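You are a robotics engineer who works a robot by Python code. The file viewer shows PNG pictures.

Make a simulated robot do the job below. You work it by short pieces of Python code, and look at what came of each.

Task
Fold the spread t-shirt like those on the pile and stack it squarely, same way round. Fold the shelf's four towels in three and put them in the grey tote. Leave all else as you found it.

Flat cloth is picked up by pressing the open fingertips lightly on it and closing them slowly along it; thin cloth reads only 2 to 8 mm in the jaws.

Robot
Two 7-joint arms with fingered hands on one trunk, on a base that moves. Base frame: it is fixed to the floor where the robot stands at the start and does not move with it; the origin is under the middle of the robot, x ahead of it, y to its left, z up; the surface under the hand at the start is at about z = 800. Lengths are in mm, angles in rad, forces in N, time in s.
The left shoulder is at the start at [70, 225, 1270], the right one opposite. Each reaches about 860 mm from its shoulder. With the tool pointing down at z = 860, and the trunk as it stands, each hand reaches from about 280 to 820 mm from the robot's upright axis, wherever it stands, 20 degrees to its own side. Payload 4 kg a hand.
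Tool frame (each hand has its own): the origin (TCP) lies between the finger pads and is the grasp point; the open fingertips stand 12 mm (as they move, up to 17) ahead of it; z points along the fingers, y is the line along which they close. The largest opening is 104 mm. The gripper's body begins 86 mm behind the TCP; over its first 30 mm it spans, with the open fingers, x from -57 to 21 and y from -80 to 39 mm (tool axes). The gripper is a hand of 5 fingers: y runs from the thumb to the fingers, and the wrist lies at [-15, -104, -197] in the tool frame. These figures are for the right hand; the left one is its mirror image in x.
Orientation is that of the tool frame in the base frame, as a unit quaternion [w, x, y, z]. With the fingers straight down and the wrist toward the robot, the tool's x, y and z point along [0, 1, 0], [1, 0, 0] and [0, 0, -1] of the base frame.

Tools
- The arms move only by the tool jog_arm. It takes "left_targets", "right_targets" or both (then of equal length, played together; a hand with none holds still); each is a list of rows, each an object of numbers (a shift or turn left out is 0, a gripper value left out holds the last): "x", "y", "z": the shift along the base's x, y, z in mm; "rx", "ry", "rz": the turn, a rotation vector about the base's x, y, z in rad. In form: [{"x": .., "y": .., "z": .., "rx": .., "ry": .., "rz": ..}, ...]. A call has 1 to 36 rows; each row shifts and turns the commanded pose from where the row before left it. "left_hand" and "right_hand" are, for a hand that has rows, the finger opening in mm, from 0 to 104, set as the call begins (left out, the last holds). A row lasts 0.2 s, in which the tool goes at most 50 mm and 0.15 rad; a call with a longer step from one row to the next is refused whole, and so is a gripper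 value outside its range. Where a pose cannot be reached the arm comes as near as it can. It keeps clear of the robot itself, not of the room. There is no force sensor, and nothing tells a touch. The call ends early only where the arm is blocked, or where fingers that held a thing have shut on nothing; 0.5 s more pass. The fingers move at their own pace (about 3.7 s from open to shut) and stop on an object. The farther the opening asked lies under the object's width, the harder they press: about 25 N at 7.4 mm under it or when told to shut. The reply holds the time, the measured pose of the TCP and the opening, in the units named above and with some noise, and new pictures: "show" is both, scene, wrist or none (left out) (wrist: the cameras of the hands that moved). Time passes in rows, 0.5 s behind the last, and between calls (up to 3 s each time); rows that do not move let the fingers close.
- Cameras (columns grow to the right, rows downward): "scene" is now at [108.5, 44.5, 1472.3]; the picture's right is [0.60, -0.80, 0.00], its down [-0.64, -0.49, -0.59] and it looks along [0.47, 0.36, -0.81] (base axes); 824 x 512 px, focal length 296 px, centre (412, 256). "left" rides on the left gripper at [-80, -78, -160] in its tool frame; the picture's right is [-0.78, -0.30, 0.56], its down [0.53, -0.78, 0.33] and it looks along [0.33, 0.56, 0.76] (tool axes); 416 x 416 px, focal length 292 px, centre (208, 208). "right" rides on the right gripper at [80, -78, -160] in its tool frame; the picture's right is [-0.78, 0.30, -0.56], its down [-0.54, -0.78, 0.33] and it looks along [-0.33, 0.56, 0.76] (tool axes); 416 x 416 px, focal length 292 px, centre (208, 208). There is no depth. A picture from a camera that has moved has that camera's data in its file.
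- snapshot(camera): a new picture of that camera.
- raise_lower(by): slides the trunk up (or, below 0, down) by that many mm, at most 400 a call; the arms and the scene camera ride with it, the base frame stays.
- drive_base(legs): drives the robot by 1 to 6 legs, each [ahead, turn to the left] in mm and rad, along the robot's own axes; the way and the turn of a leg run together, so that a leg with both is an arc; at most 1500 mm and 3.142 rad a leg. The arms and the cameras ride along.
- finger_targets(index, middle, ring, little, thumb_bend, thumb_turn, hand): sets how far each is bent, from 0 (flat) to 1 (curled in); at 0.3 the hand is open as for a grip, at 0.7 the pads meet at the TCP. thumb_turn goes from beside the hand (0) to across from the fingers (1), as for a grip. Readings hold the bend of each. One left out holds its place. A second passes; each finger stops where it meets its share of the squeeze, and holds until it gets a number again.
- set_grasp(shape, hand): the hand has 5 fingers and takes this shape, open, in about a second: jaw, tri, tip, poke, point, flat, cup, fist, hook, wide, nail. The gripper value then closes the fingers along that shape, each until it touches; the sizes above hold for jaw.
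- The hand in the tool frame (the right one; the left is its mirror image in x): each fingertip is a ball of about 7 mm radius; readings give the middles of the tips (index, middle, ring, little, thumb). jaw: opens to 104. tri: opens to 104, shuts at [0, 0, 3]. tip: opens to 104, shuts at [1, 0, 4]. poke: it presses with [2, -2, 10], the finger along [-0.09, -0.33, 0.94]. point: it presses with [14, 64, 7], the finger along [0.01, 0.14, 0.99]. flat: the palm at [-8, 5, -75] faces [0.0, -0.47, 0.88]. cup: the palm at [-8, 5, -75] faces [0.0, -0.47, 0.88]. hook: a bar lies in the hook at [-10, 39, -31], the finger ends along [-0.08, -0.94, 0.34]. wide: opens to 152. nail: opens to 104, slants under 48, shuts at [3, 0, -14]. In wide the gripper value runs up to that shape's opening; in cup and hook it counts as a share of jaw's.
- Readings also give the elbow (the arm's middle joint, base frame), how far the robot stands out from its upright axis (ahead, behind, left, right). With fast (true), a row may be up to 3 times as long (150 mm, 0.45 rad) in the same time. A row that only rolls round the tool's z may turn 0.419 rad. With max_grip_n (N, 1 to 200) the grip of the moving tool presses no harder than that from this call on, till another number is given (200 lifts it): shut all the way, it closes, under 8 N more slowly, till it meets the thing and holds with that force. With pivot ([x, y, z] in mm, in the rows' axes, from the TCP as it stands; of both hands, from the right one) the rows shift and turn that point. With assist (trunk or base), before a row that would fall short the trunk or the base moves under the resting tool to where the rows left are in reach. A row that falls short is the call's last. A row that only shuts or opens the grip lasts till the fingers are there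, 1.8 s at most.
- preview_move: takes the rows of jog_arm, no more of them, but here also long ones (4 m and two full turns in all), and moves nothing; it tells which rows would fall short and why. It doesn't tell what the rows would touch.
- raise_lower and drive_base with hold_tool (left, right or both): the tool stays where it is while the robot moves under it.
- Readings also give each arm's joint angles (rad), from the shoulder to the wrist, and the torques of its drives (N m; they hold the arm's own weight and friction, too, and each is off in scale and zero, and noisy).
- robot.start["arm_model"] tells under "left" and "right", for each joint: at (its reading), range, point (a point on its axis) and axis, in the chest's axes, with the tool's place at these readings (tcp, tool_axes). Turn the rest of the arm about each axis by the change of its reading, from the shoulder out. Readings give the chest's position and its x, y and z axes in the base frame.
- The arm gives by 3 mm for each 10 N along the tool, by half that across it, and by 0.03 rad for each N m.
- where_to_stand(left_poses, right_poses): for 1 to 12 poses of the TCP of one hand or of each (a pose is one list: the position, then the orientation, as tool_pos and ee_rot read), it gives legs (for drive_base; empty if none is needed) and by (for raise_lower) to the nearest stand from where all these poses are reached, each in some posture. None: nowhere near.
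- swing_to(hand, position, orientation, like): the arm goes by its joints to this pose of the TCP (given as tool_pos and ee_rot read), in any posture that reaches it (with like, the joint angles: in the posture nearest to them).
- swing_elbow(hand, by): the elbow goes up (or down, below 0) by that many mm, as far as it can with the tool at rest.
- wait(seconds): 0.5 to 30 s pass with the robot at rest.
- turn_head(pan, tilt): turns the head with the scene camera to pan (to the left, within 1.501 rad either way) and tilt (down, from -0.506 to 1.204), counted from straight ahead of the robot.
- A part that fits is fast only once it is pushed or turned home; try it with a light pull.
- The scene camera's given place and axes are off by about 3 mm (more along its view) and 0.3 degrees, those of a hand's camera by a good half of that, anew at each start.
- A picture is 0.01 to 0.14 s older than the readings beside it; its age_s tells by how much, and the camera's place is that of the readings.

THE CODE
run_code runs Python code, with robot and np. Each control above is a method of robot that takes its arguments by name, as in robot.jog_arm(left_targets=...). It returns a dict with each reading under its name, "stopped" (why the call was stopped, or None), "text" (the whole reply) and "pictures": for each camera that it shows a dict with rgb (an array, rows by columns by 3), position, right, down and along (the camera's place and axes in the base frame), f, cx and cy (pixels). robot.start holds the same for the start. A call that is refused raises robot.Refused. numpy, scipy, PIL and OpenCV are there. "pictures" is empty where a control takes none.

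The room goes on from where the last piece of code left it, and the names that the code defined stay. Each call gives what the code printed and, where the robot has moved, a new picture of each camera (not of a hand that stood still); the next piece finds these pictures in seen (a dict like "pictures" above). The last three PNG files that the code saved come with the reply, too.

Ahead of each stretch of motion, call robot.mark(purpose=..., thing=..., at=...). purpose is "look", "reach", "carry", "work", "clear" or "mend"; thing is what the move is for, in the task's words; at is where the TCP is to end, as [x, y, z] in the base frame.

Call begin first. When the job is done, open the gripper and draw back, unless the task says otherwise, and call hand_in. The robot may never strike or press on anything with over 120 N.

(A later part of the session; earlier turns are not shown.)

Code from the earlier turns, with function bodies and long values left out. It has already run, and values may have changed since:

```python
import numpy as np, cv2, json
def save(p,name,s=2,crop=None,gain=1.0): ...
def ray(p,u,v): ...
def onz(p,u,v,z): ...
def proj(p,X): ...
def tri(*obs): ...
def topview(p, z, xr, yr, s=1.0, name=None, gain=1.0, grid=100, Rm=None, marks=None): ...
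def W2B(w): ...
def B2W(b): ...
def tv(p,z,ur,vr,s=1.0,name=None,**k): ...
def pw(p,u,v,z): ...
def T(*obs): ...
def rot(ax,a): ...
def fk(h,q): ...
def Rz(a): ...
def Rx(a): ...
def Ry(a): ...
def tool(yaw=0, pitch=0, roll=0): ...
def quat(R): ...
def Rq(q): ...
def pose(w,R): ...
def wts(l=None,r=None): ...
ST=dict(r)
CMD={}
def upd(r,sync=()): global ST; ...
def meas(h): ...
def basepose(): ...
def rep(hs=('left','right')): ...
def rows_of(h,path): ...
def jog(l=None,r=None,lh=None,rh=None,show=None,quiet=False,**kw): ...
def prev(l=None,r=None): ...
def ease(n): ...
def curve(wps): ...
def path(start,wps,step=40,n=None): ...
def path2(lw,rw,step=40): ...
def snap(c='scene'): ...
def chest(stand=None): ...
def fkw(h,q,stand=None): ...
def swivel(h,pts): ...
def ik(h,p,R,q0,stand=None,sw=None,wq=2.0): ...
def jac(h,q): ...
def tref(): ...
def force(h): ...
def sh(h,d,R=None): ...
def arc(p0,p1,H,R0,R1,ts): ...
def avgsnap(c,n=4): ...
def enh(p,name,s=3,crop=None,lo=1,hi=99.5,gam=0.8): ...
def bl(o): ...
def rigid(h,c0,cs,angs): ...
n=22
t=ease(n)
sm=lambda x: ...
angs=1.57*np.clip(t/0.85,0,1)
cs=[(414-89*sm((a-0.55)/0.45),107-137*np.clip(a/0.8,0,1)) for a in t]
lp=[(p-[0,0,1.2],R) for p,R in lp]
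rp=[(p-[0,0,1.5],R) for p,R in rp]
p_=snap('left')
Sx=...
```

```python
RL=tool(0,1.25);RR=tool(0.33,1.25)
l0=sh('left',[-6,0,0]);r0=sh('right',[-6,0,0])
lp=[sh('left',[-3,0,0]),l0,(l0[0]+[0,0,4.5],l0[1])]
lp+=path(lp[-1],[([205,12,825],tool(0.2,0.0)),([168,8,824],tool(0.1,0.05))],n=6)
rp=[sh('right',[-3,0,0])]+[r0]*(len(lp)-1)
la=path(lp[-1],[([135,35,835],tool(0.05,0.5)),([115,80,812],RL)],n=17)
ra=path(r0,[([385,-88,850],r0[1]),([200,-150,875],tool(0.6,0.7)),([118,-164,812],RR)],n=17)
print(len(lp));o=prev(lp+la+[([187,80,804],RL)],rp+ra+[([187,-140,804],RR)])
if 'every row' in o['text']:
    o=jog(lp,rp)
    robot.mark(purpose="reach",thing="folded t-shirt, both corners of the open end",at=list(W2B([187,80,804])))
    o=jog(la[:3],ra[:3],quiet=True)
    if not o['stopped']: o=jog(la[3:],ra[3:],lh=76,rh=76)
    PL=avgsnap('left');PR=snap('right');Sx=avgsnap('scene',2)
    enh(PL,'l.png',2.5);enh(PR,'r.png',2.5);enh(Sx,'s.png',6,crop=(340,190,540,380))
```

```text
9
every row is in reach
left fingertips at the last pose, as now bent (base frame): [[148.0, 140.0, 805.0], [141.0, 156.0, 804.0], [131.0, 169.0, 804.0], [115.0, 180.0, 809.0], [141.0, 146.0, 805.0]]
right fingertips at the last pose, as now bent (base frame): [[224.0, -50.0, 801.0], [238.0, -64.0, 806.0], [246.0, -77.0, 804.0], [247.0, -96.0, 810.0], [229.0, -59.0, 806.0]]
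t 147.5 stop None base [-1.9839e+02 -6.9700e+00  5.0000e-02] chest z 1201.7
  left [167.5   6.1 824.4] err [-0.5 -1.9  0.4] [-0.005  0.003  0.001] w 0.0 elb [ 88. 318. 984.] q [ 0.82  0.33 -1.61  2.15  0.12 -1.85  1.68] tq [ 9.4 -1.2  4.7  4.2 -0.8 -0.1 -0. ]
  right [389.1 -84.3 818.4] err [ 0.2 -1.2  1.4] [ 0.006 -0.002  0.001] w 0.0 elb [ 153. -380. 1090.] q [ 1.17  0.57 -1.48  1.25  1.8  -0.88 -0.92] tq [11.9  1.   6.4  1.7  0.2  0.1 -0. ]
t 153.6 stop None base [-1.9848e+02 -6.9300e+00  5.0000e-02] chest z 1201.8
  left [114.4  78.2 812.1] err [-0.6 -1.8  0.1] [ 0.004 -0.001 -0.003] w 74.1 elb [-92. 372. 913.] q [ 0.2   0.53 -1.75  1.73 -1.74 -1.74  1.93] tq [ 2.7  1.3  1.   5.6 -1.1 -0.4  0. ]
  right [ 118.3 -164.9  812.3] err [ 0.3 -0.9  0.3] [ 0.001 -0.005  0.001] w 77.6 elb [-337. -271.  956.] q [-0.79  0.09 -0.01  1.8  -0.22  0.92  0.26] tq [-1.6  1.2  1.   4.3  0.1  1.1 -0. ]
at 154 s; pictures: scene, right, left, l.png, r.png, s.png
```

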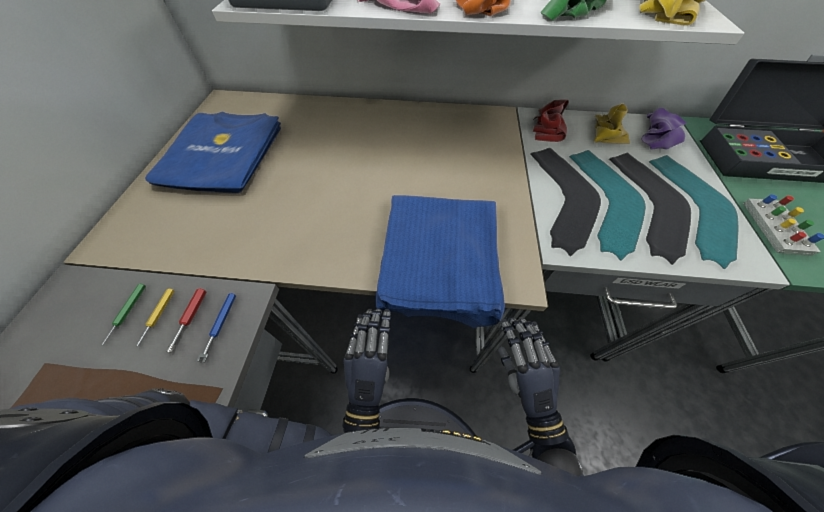

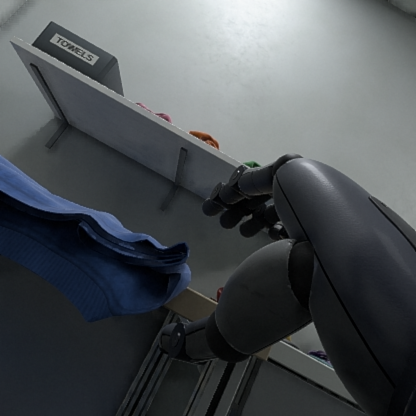

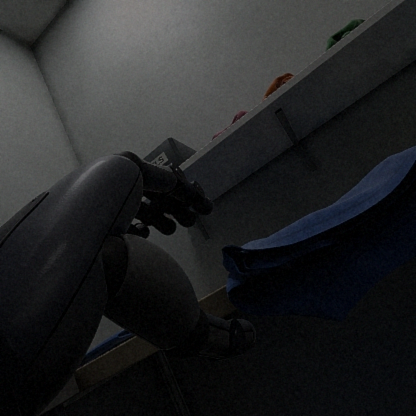

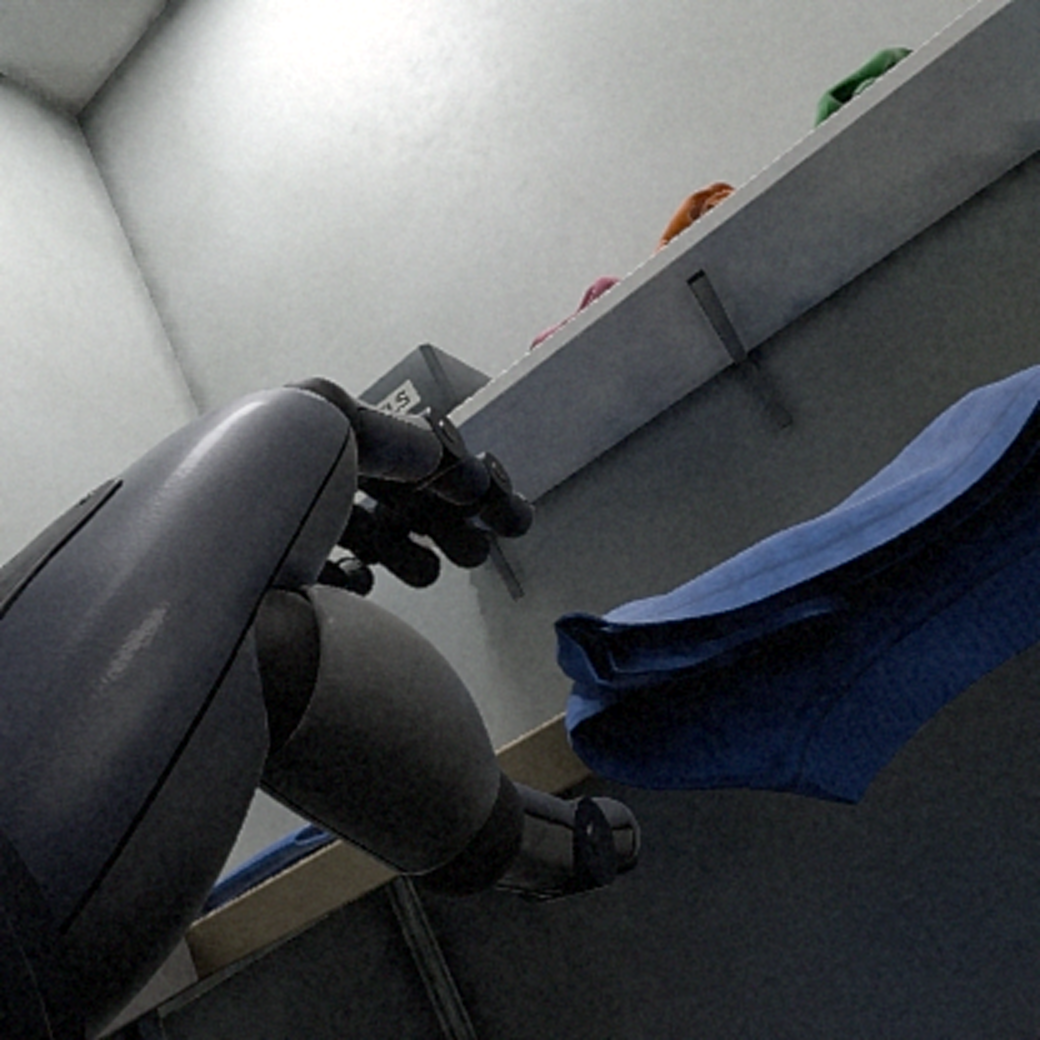

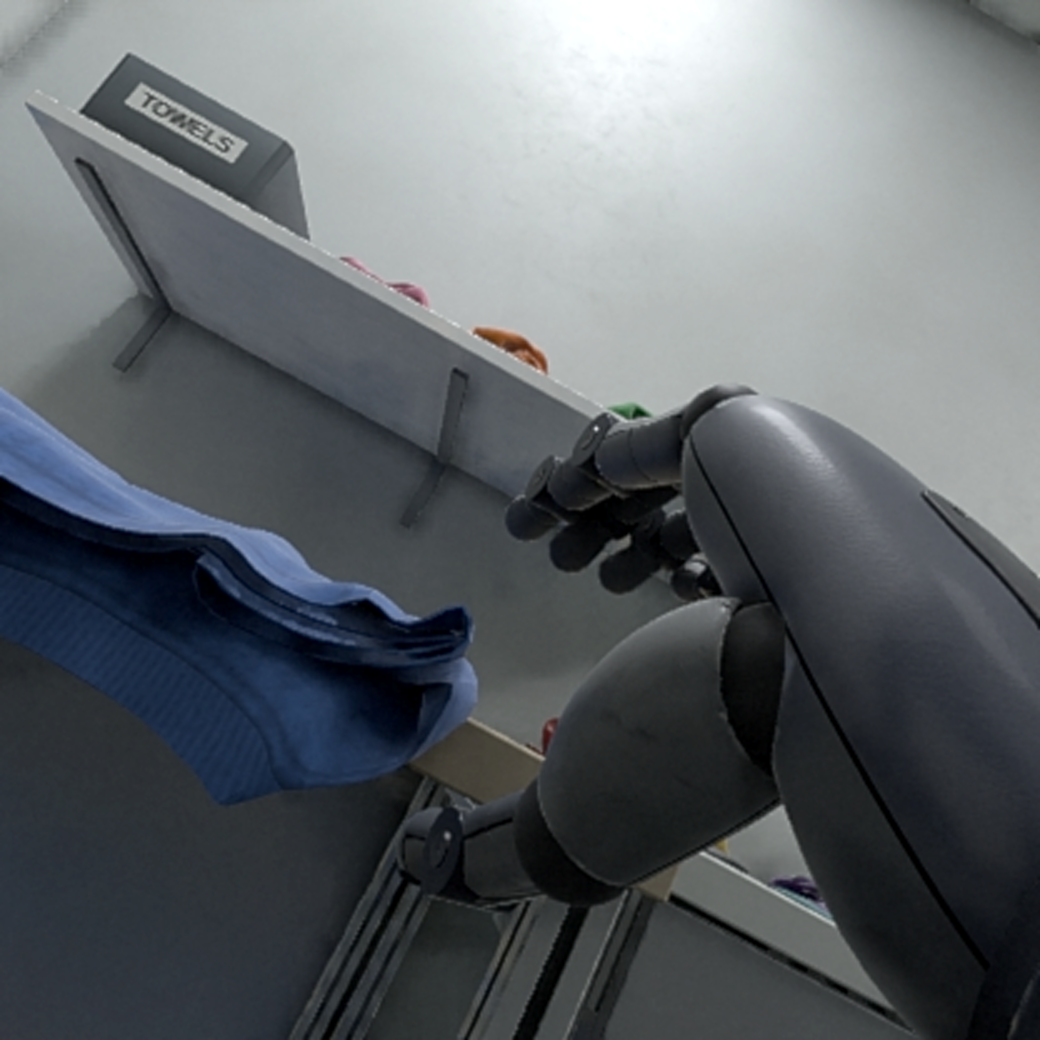

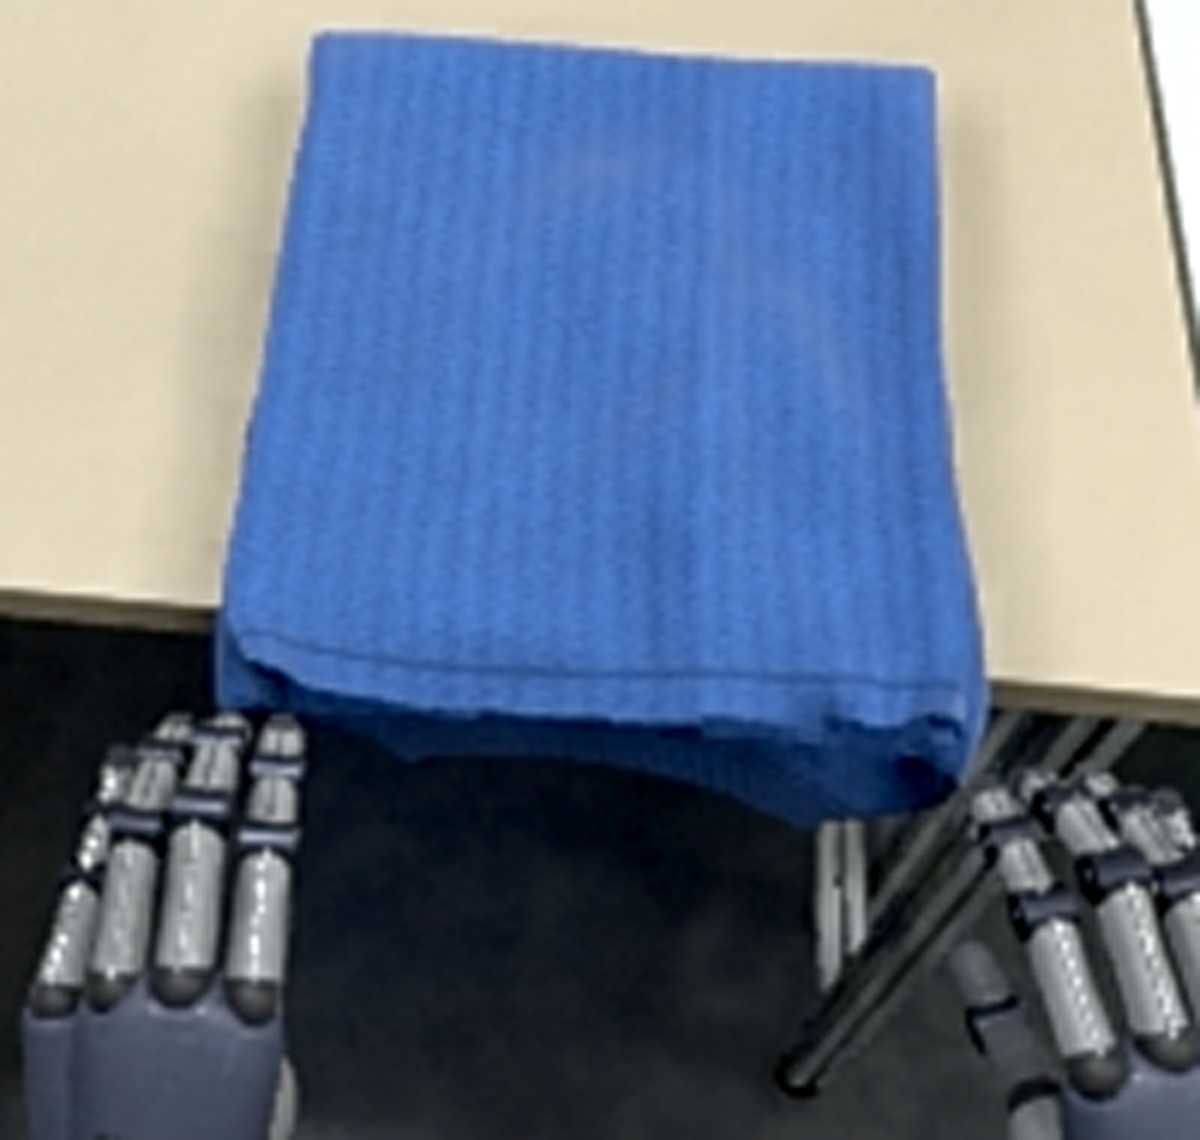

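```python
def s6(u,v): return (Sx,340+u/6,190+v/6)
print('L hem corner',T((PL,560/2.5,622/2.5),s6(240,650)))
print('L shoulder',T((PL,600/2.5,775/2.5),s6(222,705)))
print('L collar tip',T((PL,857/2.5,800/2.5),s6(412,760)))
print('R hem corner',T((PR,463/2.5,607/2.5),s6(962,725)))
print('R shoulder',T((PR,405/2.5,765/2.5),s6(955,795)))
print('R collar tip',T((PR,222/2.5,803/2.5),s6(805,828)))
def onU(p,u,v,U):
    o,d=ray(p,u,v);o,d=B2W(o),B2W(d);return (o+d*(U-o[0])/d[0]).round(1)
print('table edge top/bottom L',onU(PL,530/2.5,733/2.5,200),onU(PL,560/2.5,790/2.5,200),' R',onU(PR,500/2.5,735/2.5,200),onU(PR,470/2.5,797/2.5,200))
print('table corner',T((PR,668/2.5,900/2.5),(Sx,544.5,310)))
_=tv(Sx,812,(100,600),(-300,300),2,'t0.png',gain=1.5,grid=50)
```

```text
L hem corner (array([173.2,  92.3, 826.3]), [0.7, 0.7])
L shoulder (array([172.3, 104.4, 775.9]), [0.2, 0.2])
L collar tip (array([172. ,  34.8, 737.9]), [2.0, 2.0])
R hem corner (array([ 168.9, -153.3,  827.6]), [4.2, 4.2])
R shoulder (array([ 163.7, -162. ,  775.9]), [5.4, 5.4])
R collar tip (array([ 157.7, -117.2,  743.1]), [1.7, 1.7])
table edge top/bottom L [200.  135.1 799.9] [200.  134.5 776.2]  R [ 200.  -183.8  796.9] [ 200.  -184.2  773.3]
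table corner (array([ 204.7, -268.9,  774.6]), [2.2, 2.2])
at 154 s; pictures: t0.png
```

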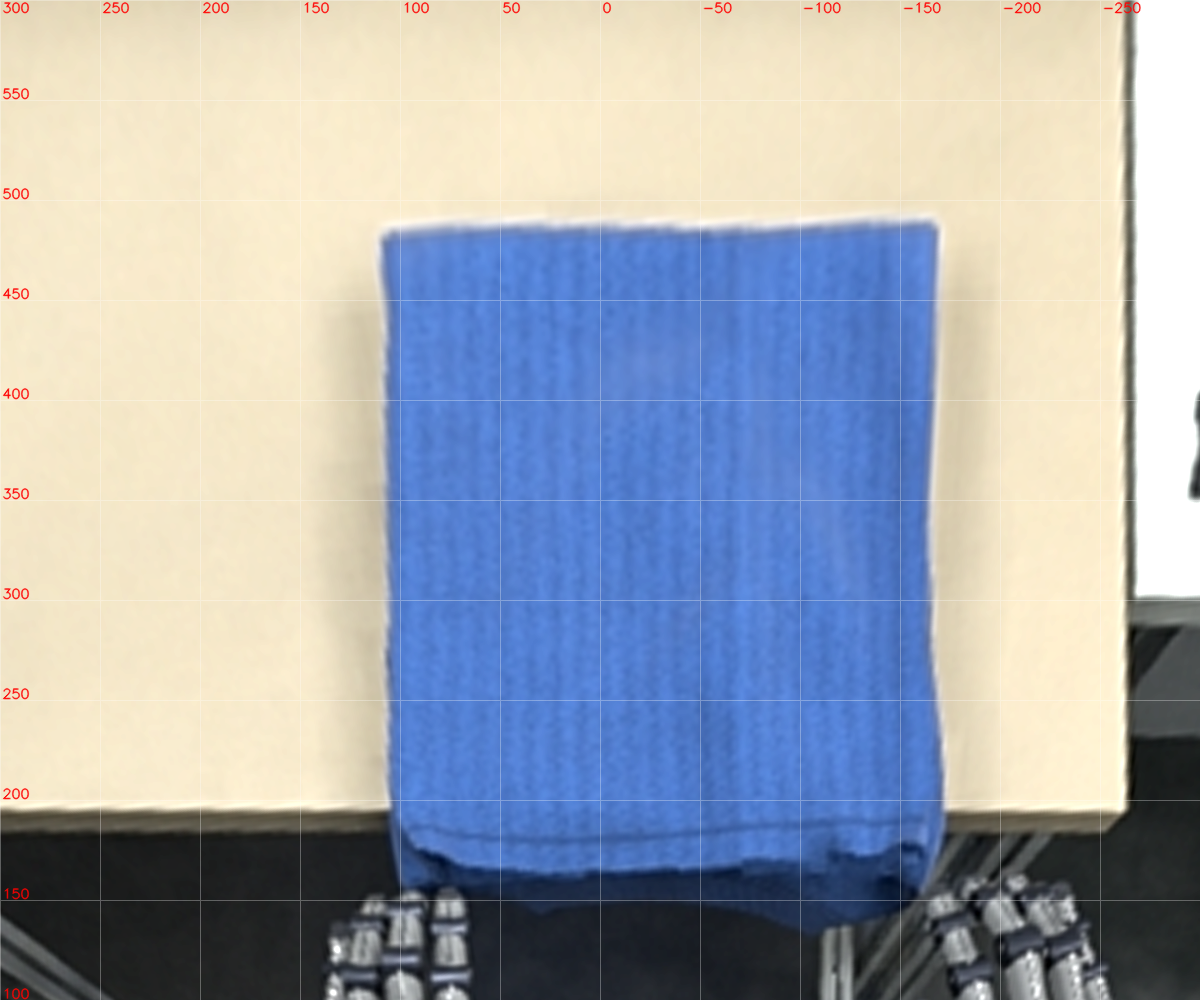

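```python
RL=tool(0,1.33);RR=tool(0.33,1.33)
lp,rp=path2([([135,79,797],RL),([194,79,796],RL)],[([137,-155,797],RR),([193,-136,796],RR)],step=18)
o=prev(lp,rp)
if 'every row' in o['text']:
    o=jog(lp,rp,lh=94,rh=94)
    PL=avgsnap('left');PR=snap('right')
    enh(PL,'l.png',2.5,gam=0.55);enh(PR,'r.png',2.5,gam=0.55)
    for h in('left','right'):
        p,R=meas(h);print((p+np.array(ST[h+'_fingertips'])@R.T).round())
```

```text
every row is in reach
left fingertips at the last pose, as now bent (base frame): [[164.0, 146.0, 838.0], [158.0, 162.0, 838.0], [148.0, 175.0, 840.0], [130.0, 184.0, 843.0], [141.0, 143.0, 750.0]]
right fingertips at the last pose, as now bent (base frame): [[238.0, -37.0, 840.0], [249.0, -50.0, 839.0], [258.0, -65.0, 840.0], [258.0, -85.0, 845.0], [225.0, -56.0, 751.0]]
t 155.5 stop None base [-1.9848e+02 -6.9300e+00  5.0000e-02] chest z 1202.6
  left [193.4  77.9 795.9] err [-0.6 -1.1 -0.1] [ 0.005  0.001 -0.001] w 92.3 elb [-66. 351. 909.] q [ 0.27  0.46 -1.62  1.52 -1.71 -1.64  2.09] tq [ 4.4  0.3  1.9  4.8 -1.  -0.6  0. ]
  right [ 193.7 -136.7  796.2] err [ 0.7 -0.7  0.2] [-0.    -0.008  0.005] w 96.2 elb [-252. -306.  910.] q [-0.49  0.23 -0.26  1.59  0.09  0.92 -0.01] tq [ 1.1  0.7  1.1  4.1 -0.1  1.1 -0.1]
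[[210.  71. 847.]
 [210.  89. 847.]
 [207. 105. 849.]
 [190. 121. 853.]
 [183.  79. 742.]]
[[ 207. -125.  848.]
 [ 213. -141.  848.]
 [ 215. -159.  849.]
 [ 204. -179.  852.]
 [ 185. -140.  742.]]
at 156 s; pictures: scene, right, left, l.png, r.png
```

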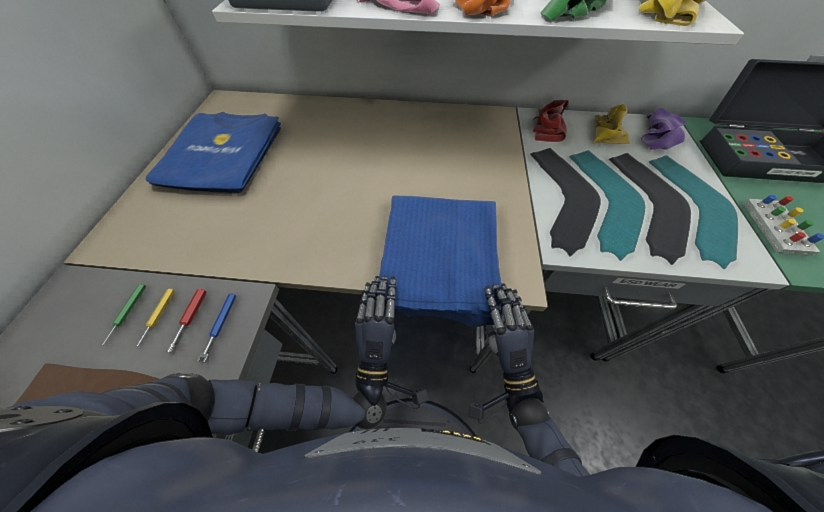

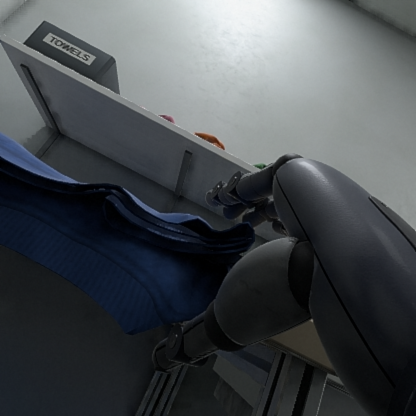

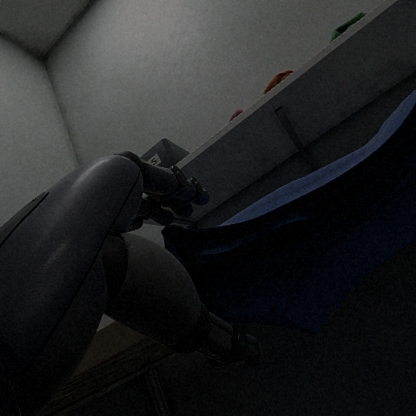

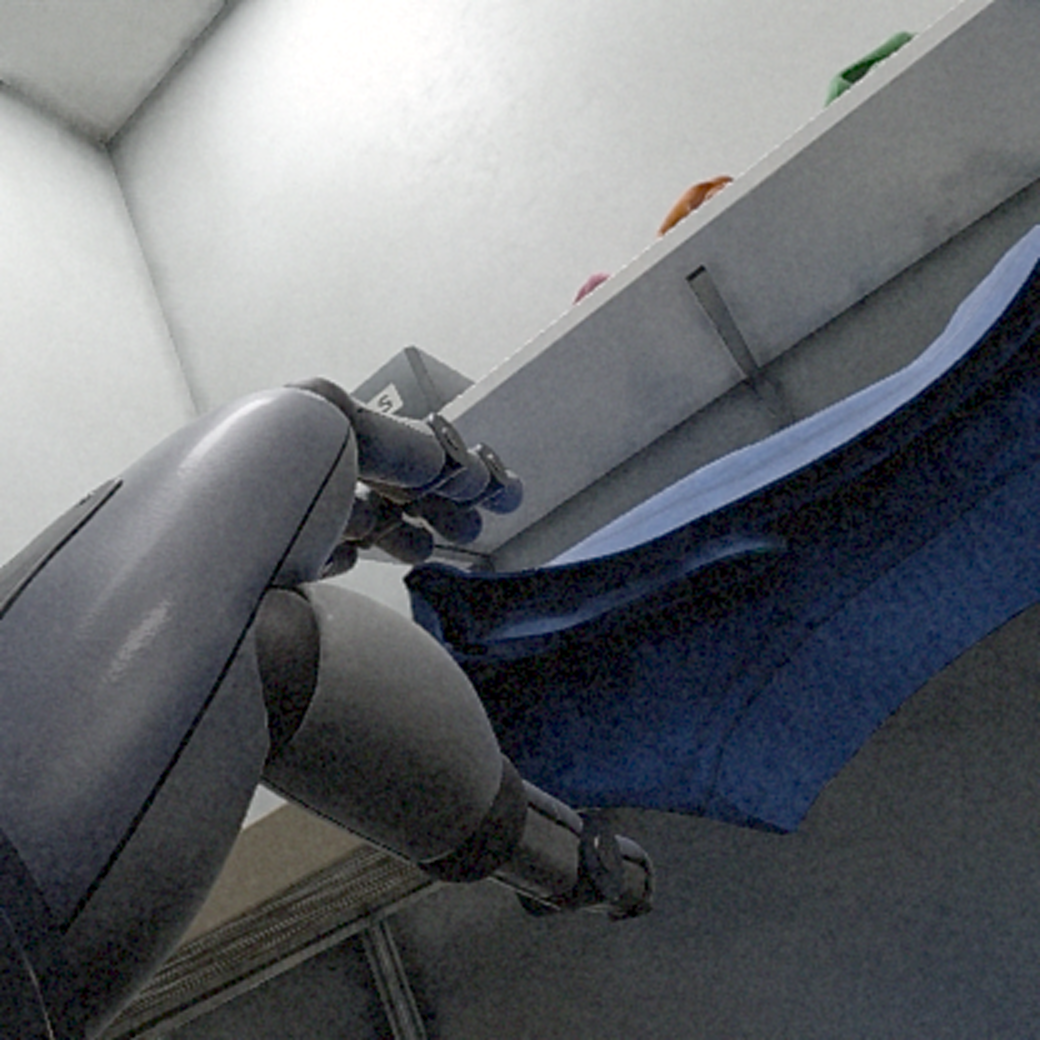

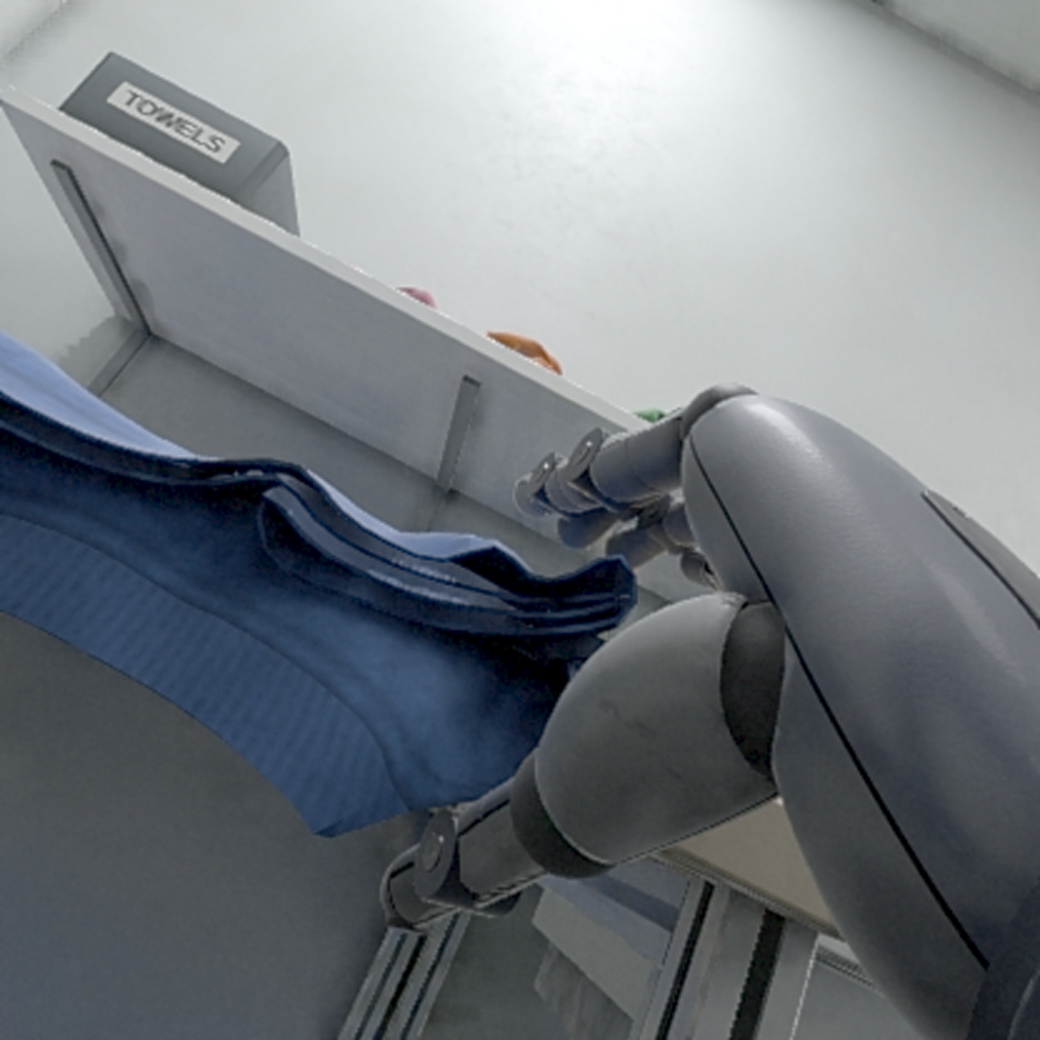

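```python
n=15
lp=[sh('left',[-7*(i+1)/n,0,17*(i+1)/n]) for i in range(n)];rp=[sh('right',[-7*(i+1)/n,0,17*(i+1)/n]) for i in range(n)]
o=jog(lp+lp[-1:]*3,rp+rp[-1:]*3,lh=0,rh=0)
PL=avgsnap('left');PR=snap('right');Sx=snap()
enh(PL,'l.png',2.5,gam=0.55);enh(PR,'r.png',2.5,gam=0.55);enh(Sx,'s.png',6,crop=(340,190,540,380))
for h in('left','right'):
    p,R=meas(h);print((p+np.array(ST[h+'_fingertips'])@R.T).round(),ST[h+'_fingertips'])
```

```text
t 159.7 stop None base [-1.9839e+02 -6.9700e+00  5.0000e-02] chest z 1202.6
  left [187.   76.3 813.8] err [ 0.  -2.7  0.8] [ 0.006 -0.004 -0.003] w 0.0 elb [-68. 360. 912.] q [ 0.27  0.49 -1.62  1.6  -1.72 -1.64  2.03] tq [ 3.6  1.8  1.3  4.5 -0.2 -0.2 -0. ]
  right [ 186.2 -137.3  812.7] err [ 0.2 -1.3 -0.3] [-0.    -0.008  0.002] w 24.6 elb [-264. -311.  917.] q [-0.54  0.24 -0.25  1.68  0.09  0.89 -0.01] tq [ 0.4  1.3  1.5  4.  -0.1  0.9 -0. ]
[[193.  69. 818.]
 [194.  90. 816.]
 [188. 104. 816.]
 [176. 119. 819.]
 [188.  76. 799.]] [[-6.8, 5.5, 5.0], [14.0, 3.7, 6.6], [27.5, 2.0, 0.5], [42.9, 2.3, -12.3], [-0.1, -14.3, 4.1]]
[[ 200. -126.  864.]
 [ 196. -147.  815.]
 [ 198. -163.  819.]
 [ 191. -181.  821.]
 [ 186. -136.  799.]] [[6.3, 54.1, 4.3], [-12.1, 3.7, 6.0], [-27.9, 6.6, 1.4], [-42.9, 6.0, -11.0], [1.0, -13.0, 3.5]]
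at 161 s; pictures: scene, right, left, l.png, r.png, s.png
```

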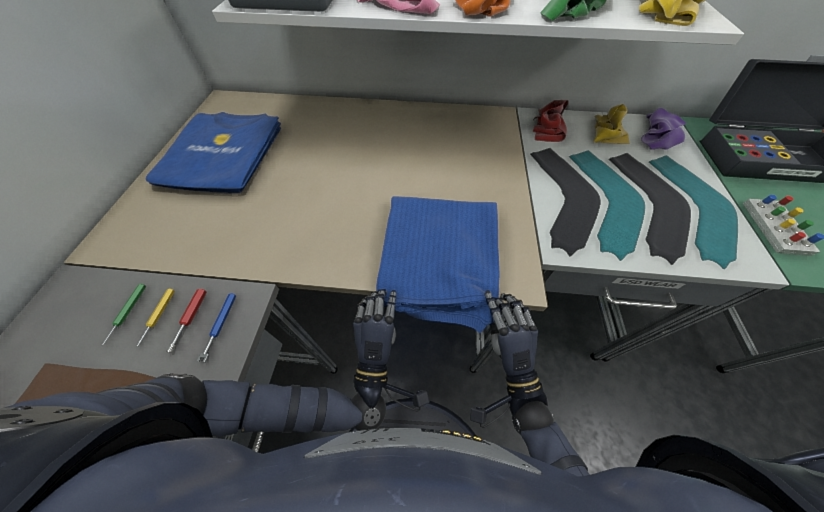

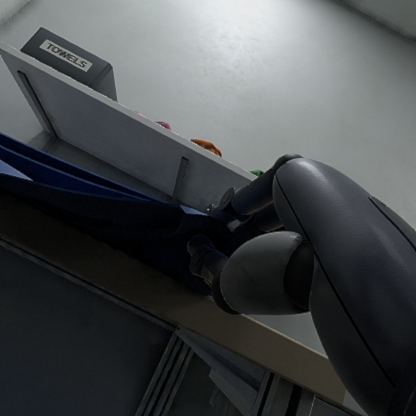

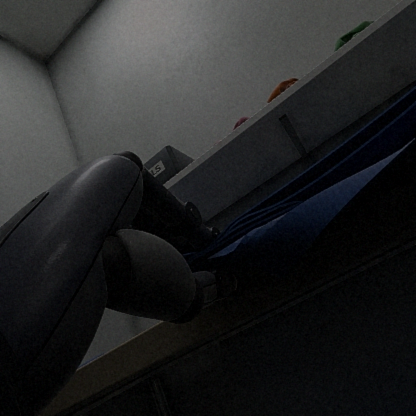

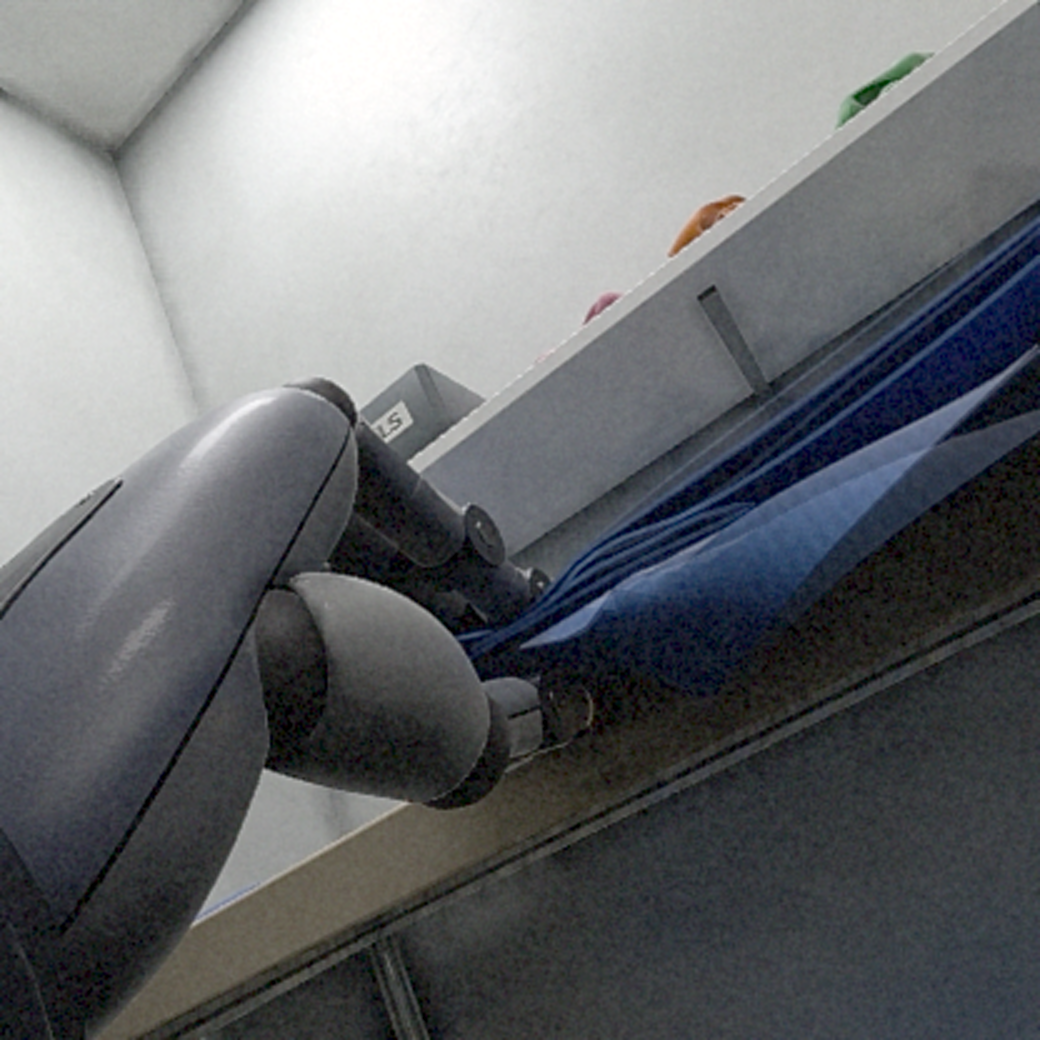

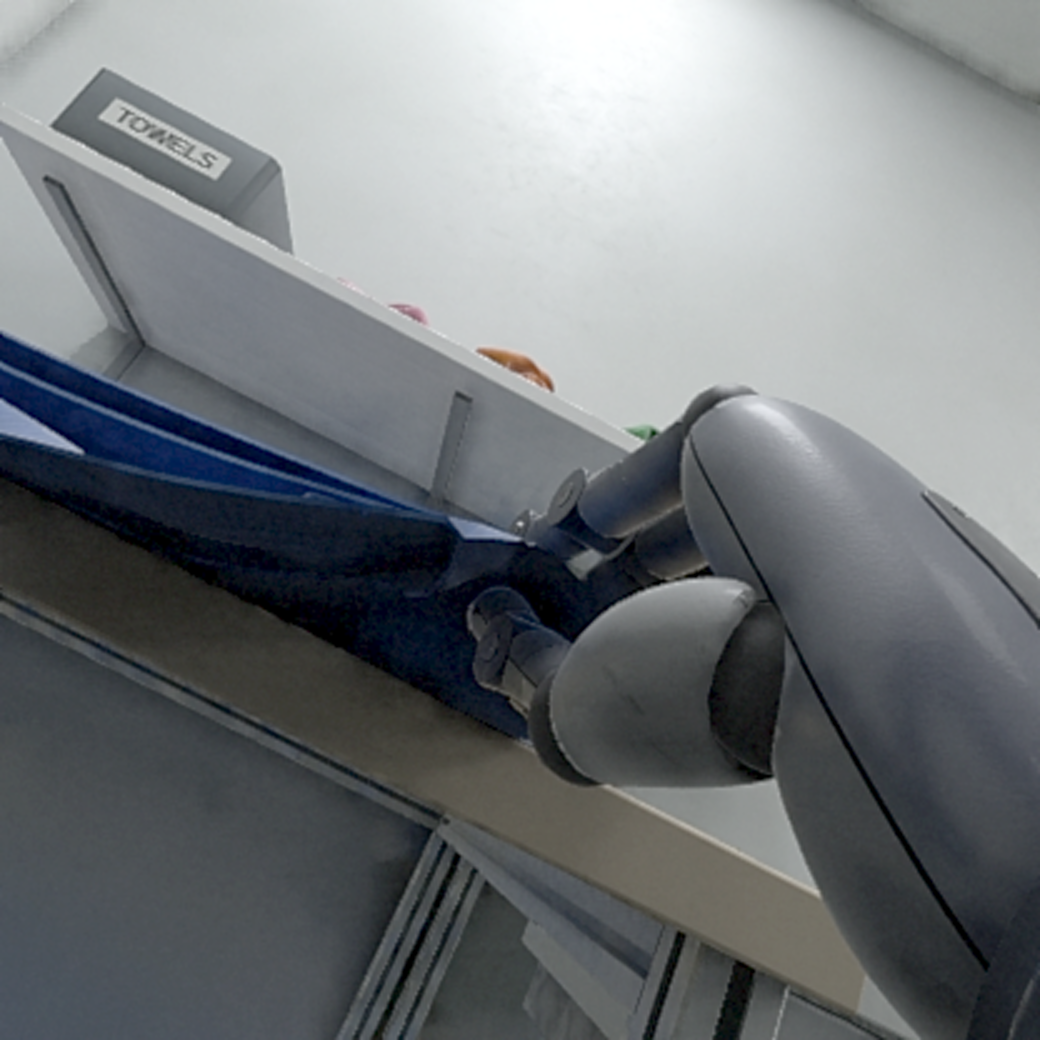

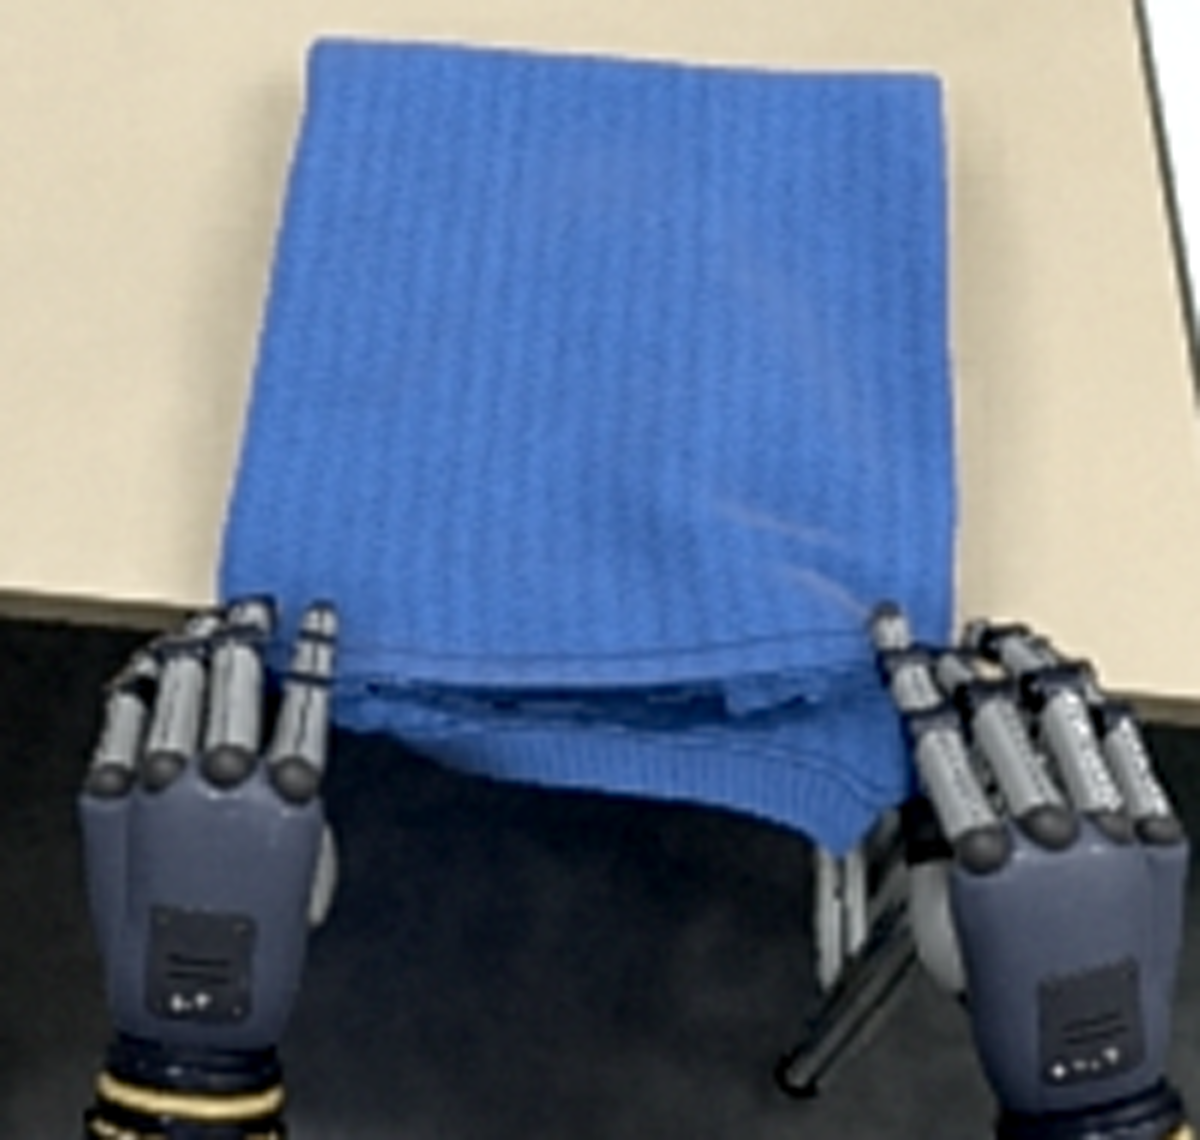

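```python
print(ST['left_bend'],ST['right_bend'])
o=robot.finger_targets(index=0.85,hand='right');upd(o)
print(ST['right_bend'],ST['right_fingertips'],ST['right_grip_width'],ST['right_shape'])
PR=snap('right');enh(PR,'r.png',2.5,gam=0.55)
```

```text
[0.67, 0.7, 0.71, 0.72, 0.7, 1.0] [0.32, 0.7, 0.7, 0.7, 0.67, 1.0]
[0.52, 0.69, 0.59, 0.59, 0.78, 1.0] [[8.7, 24.9, 7.8], [-11.7, 4.9, 6.1], [-28.3, 21.9, 0.4], [-41.9, 24.3, -11.4], [7.0, 8.2, -4.4]] 5.9 fingers
at 163 s; pictures: scene, right, r.png
```

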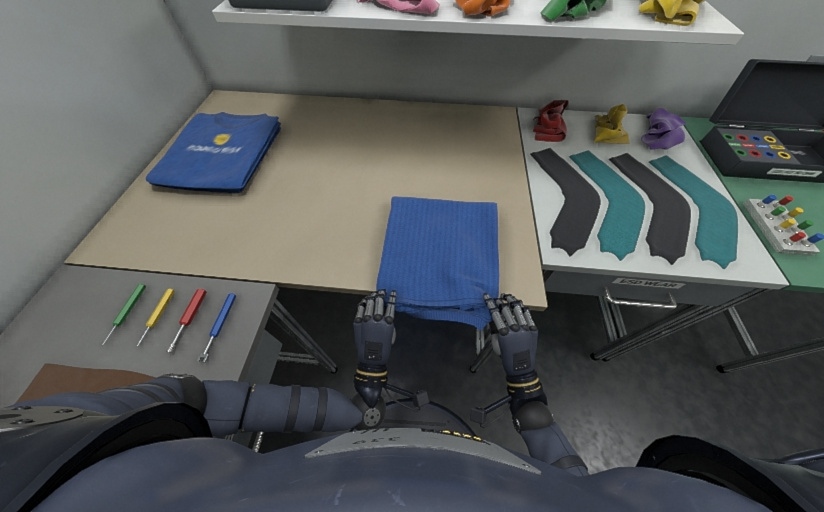

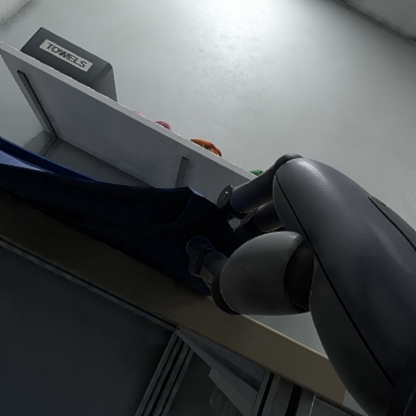

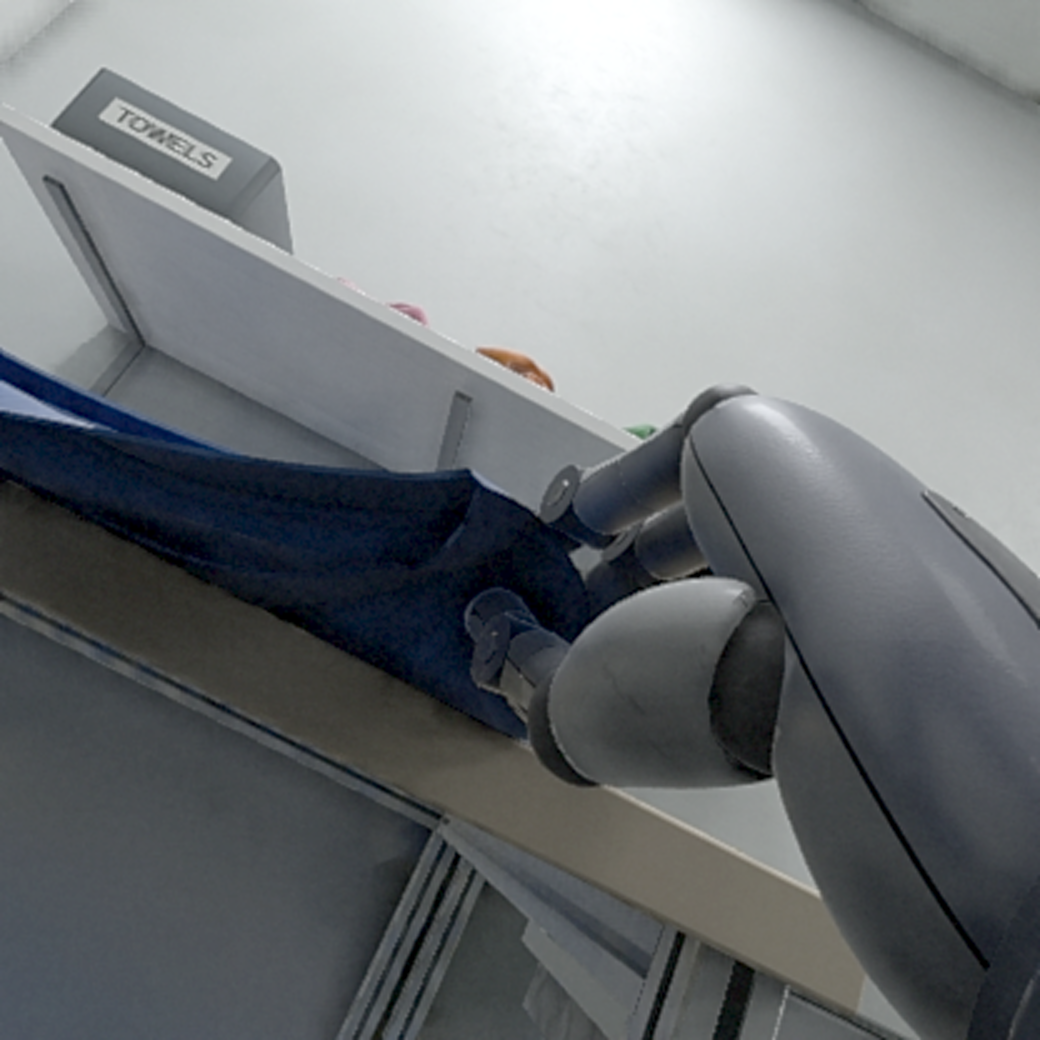

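```python
o=jog(None,[CMD['right']],rh=0)
print(ST['right_bend'],ST['right_fingertips'],ST['right_grip_width'],ST['right_shape'])
robot.mark(purpose="carry",thing="folded t-shirt",at=list(W2B([715,650,860])))
lp,rp=path2([([188,79,875],tool(0,1.2))],[([188,-136,875],tool(0.33,1.2))],step=18)
o=jog(lp,rp)
print(ST['left_fingertips'],ST['right_fingertips'])
PL=avgsnap('left');PR=snap('right');Sx=snap()
enh(PL,'l.png',2.5,gam=0.55);enh(PR,'r.png',2.5,gam=0.55);enh(Sx,'s.png',6,crop=(340,170,540,360))
```

```text
t 164.9 stop None base [-1.9839e+02 -6.9700e+00  5.0000e-02] chest z 1202.6
  right [ 186.3 -137.1  812.7] err [ 0.3 -1.1 -0.3] [ 0.001 -0.007  0.003] w 0.0 elb [-264. -311.  916.] q [-0.54  0.24 -0.25  1.68  0.09  0.88 -0.01] tq [ 0.   1.   1.4  4.4 -0.   0.9 -0.1]
[0.58, 0.71, 0.71, 0.71, 0.77, 0.99] [[7.8, 16.1, 7.1], [-11.0, 2.6, 6.2], [-27.6, 0.9, 0.9], [-42.5, 4.2, -11.5], [7.2, -0.6, -0.7]] 0.0 jaw
t 166.7 stop None base [-1.9839e+02 -6.9700e+00  5.0000e-02] chest z 1202.6
  left [187.9  76.7 874.4] err [-0.1 -2.3 -0.6] [-0.002  0.001 -0.005] w 0.0 elb [-71. 391. 929.] q [ 0.27  0.6  -1.57  1.96 -1.58 -1.52  1.79] tq [ 4.3  1.8  2.2  5.8 -1.3 -0.4  0.1]
  right [ 188.2 -137.   874.4] err [ 0.2 -1.  -0.6] [ 0.001 -0.005  0.007] w 0.0 elb [-295. -325.  939.] q [-0.66  0.27 -0.2   2.04  0.12  0.52 -0.03] tq [-0.1  1.4  1.6  5.4 -0.1  1.5 -0. ]
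[[-6.8, 5.5, 5.0], [14.8, 3.2, 5.5], [28.2, 0.8, 0.9], [42.9, 2.3, -12.3], [-0.1, -14.3, 4.1]] [[6.7, 15.5, 6.9], [-12.7, 1.1, 5.5], [-28.1, 0.0, -1.0], [-42.2, 2.4, -11.8], [6.3, 0.4, -0.9]]
at 167 s; pictures: scene, right, left, l.png, r.png, s.png
```

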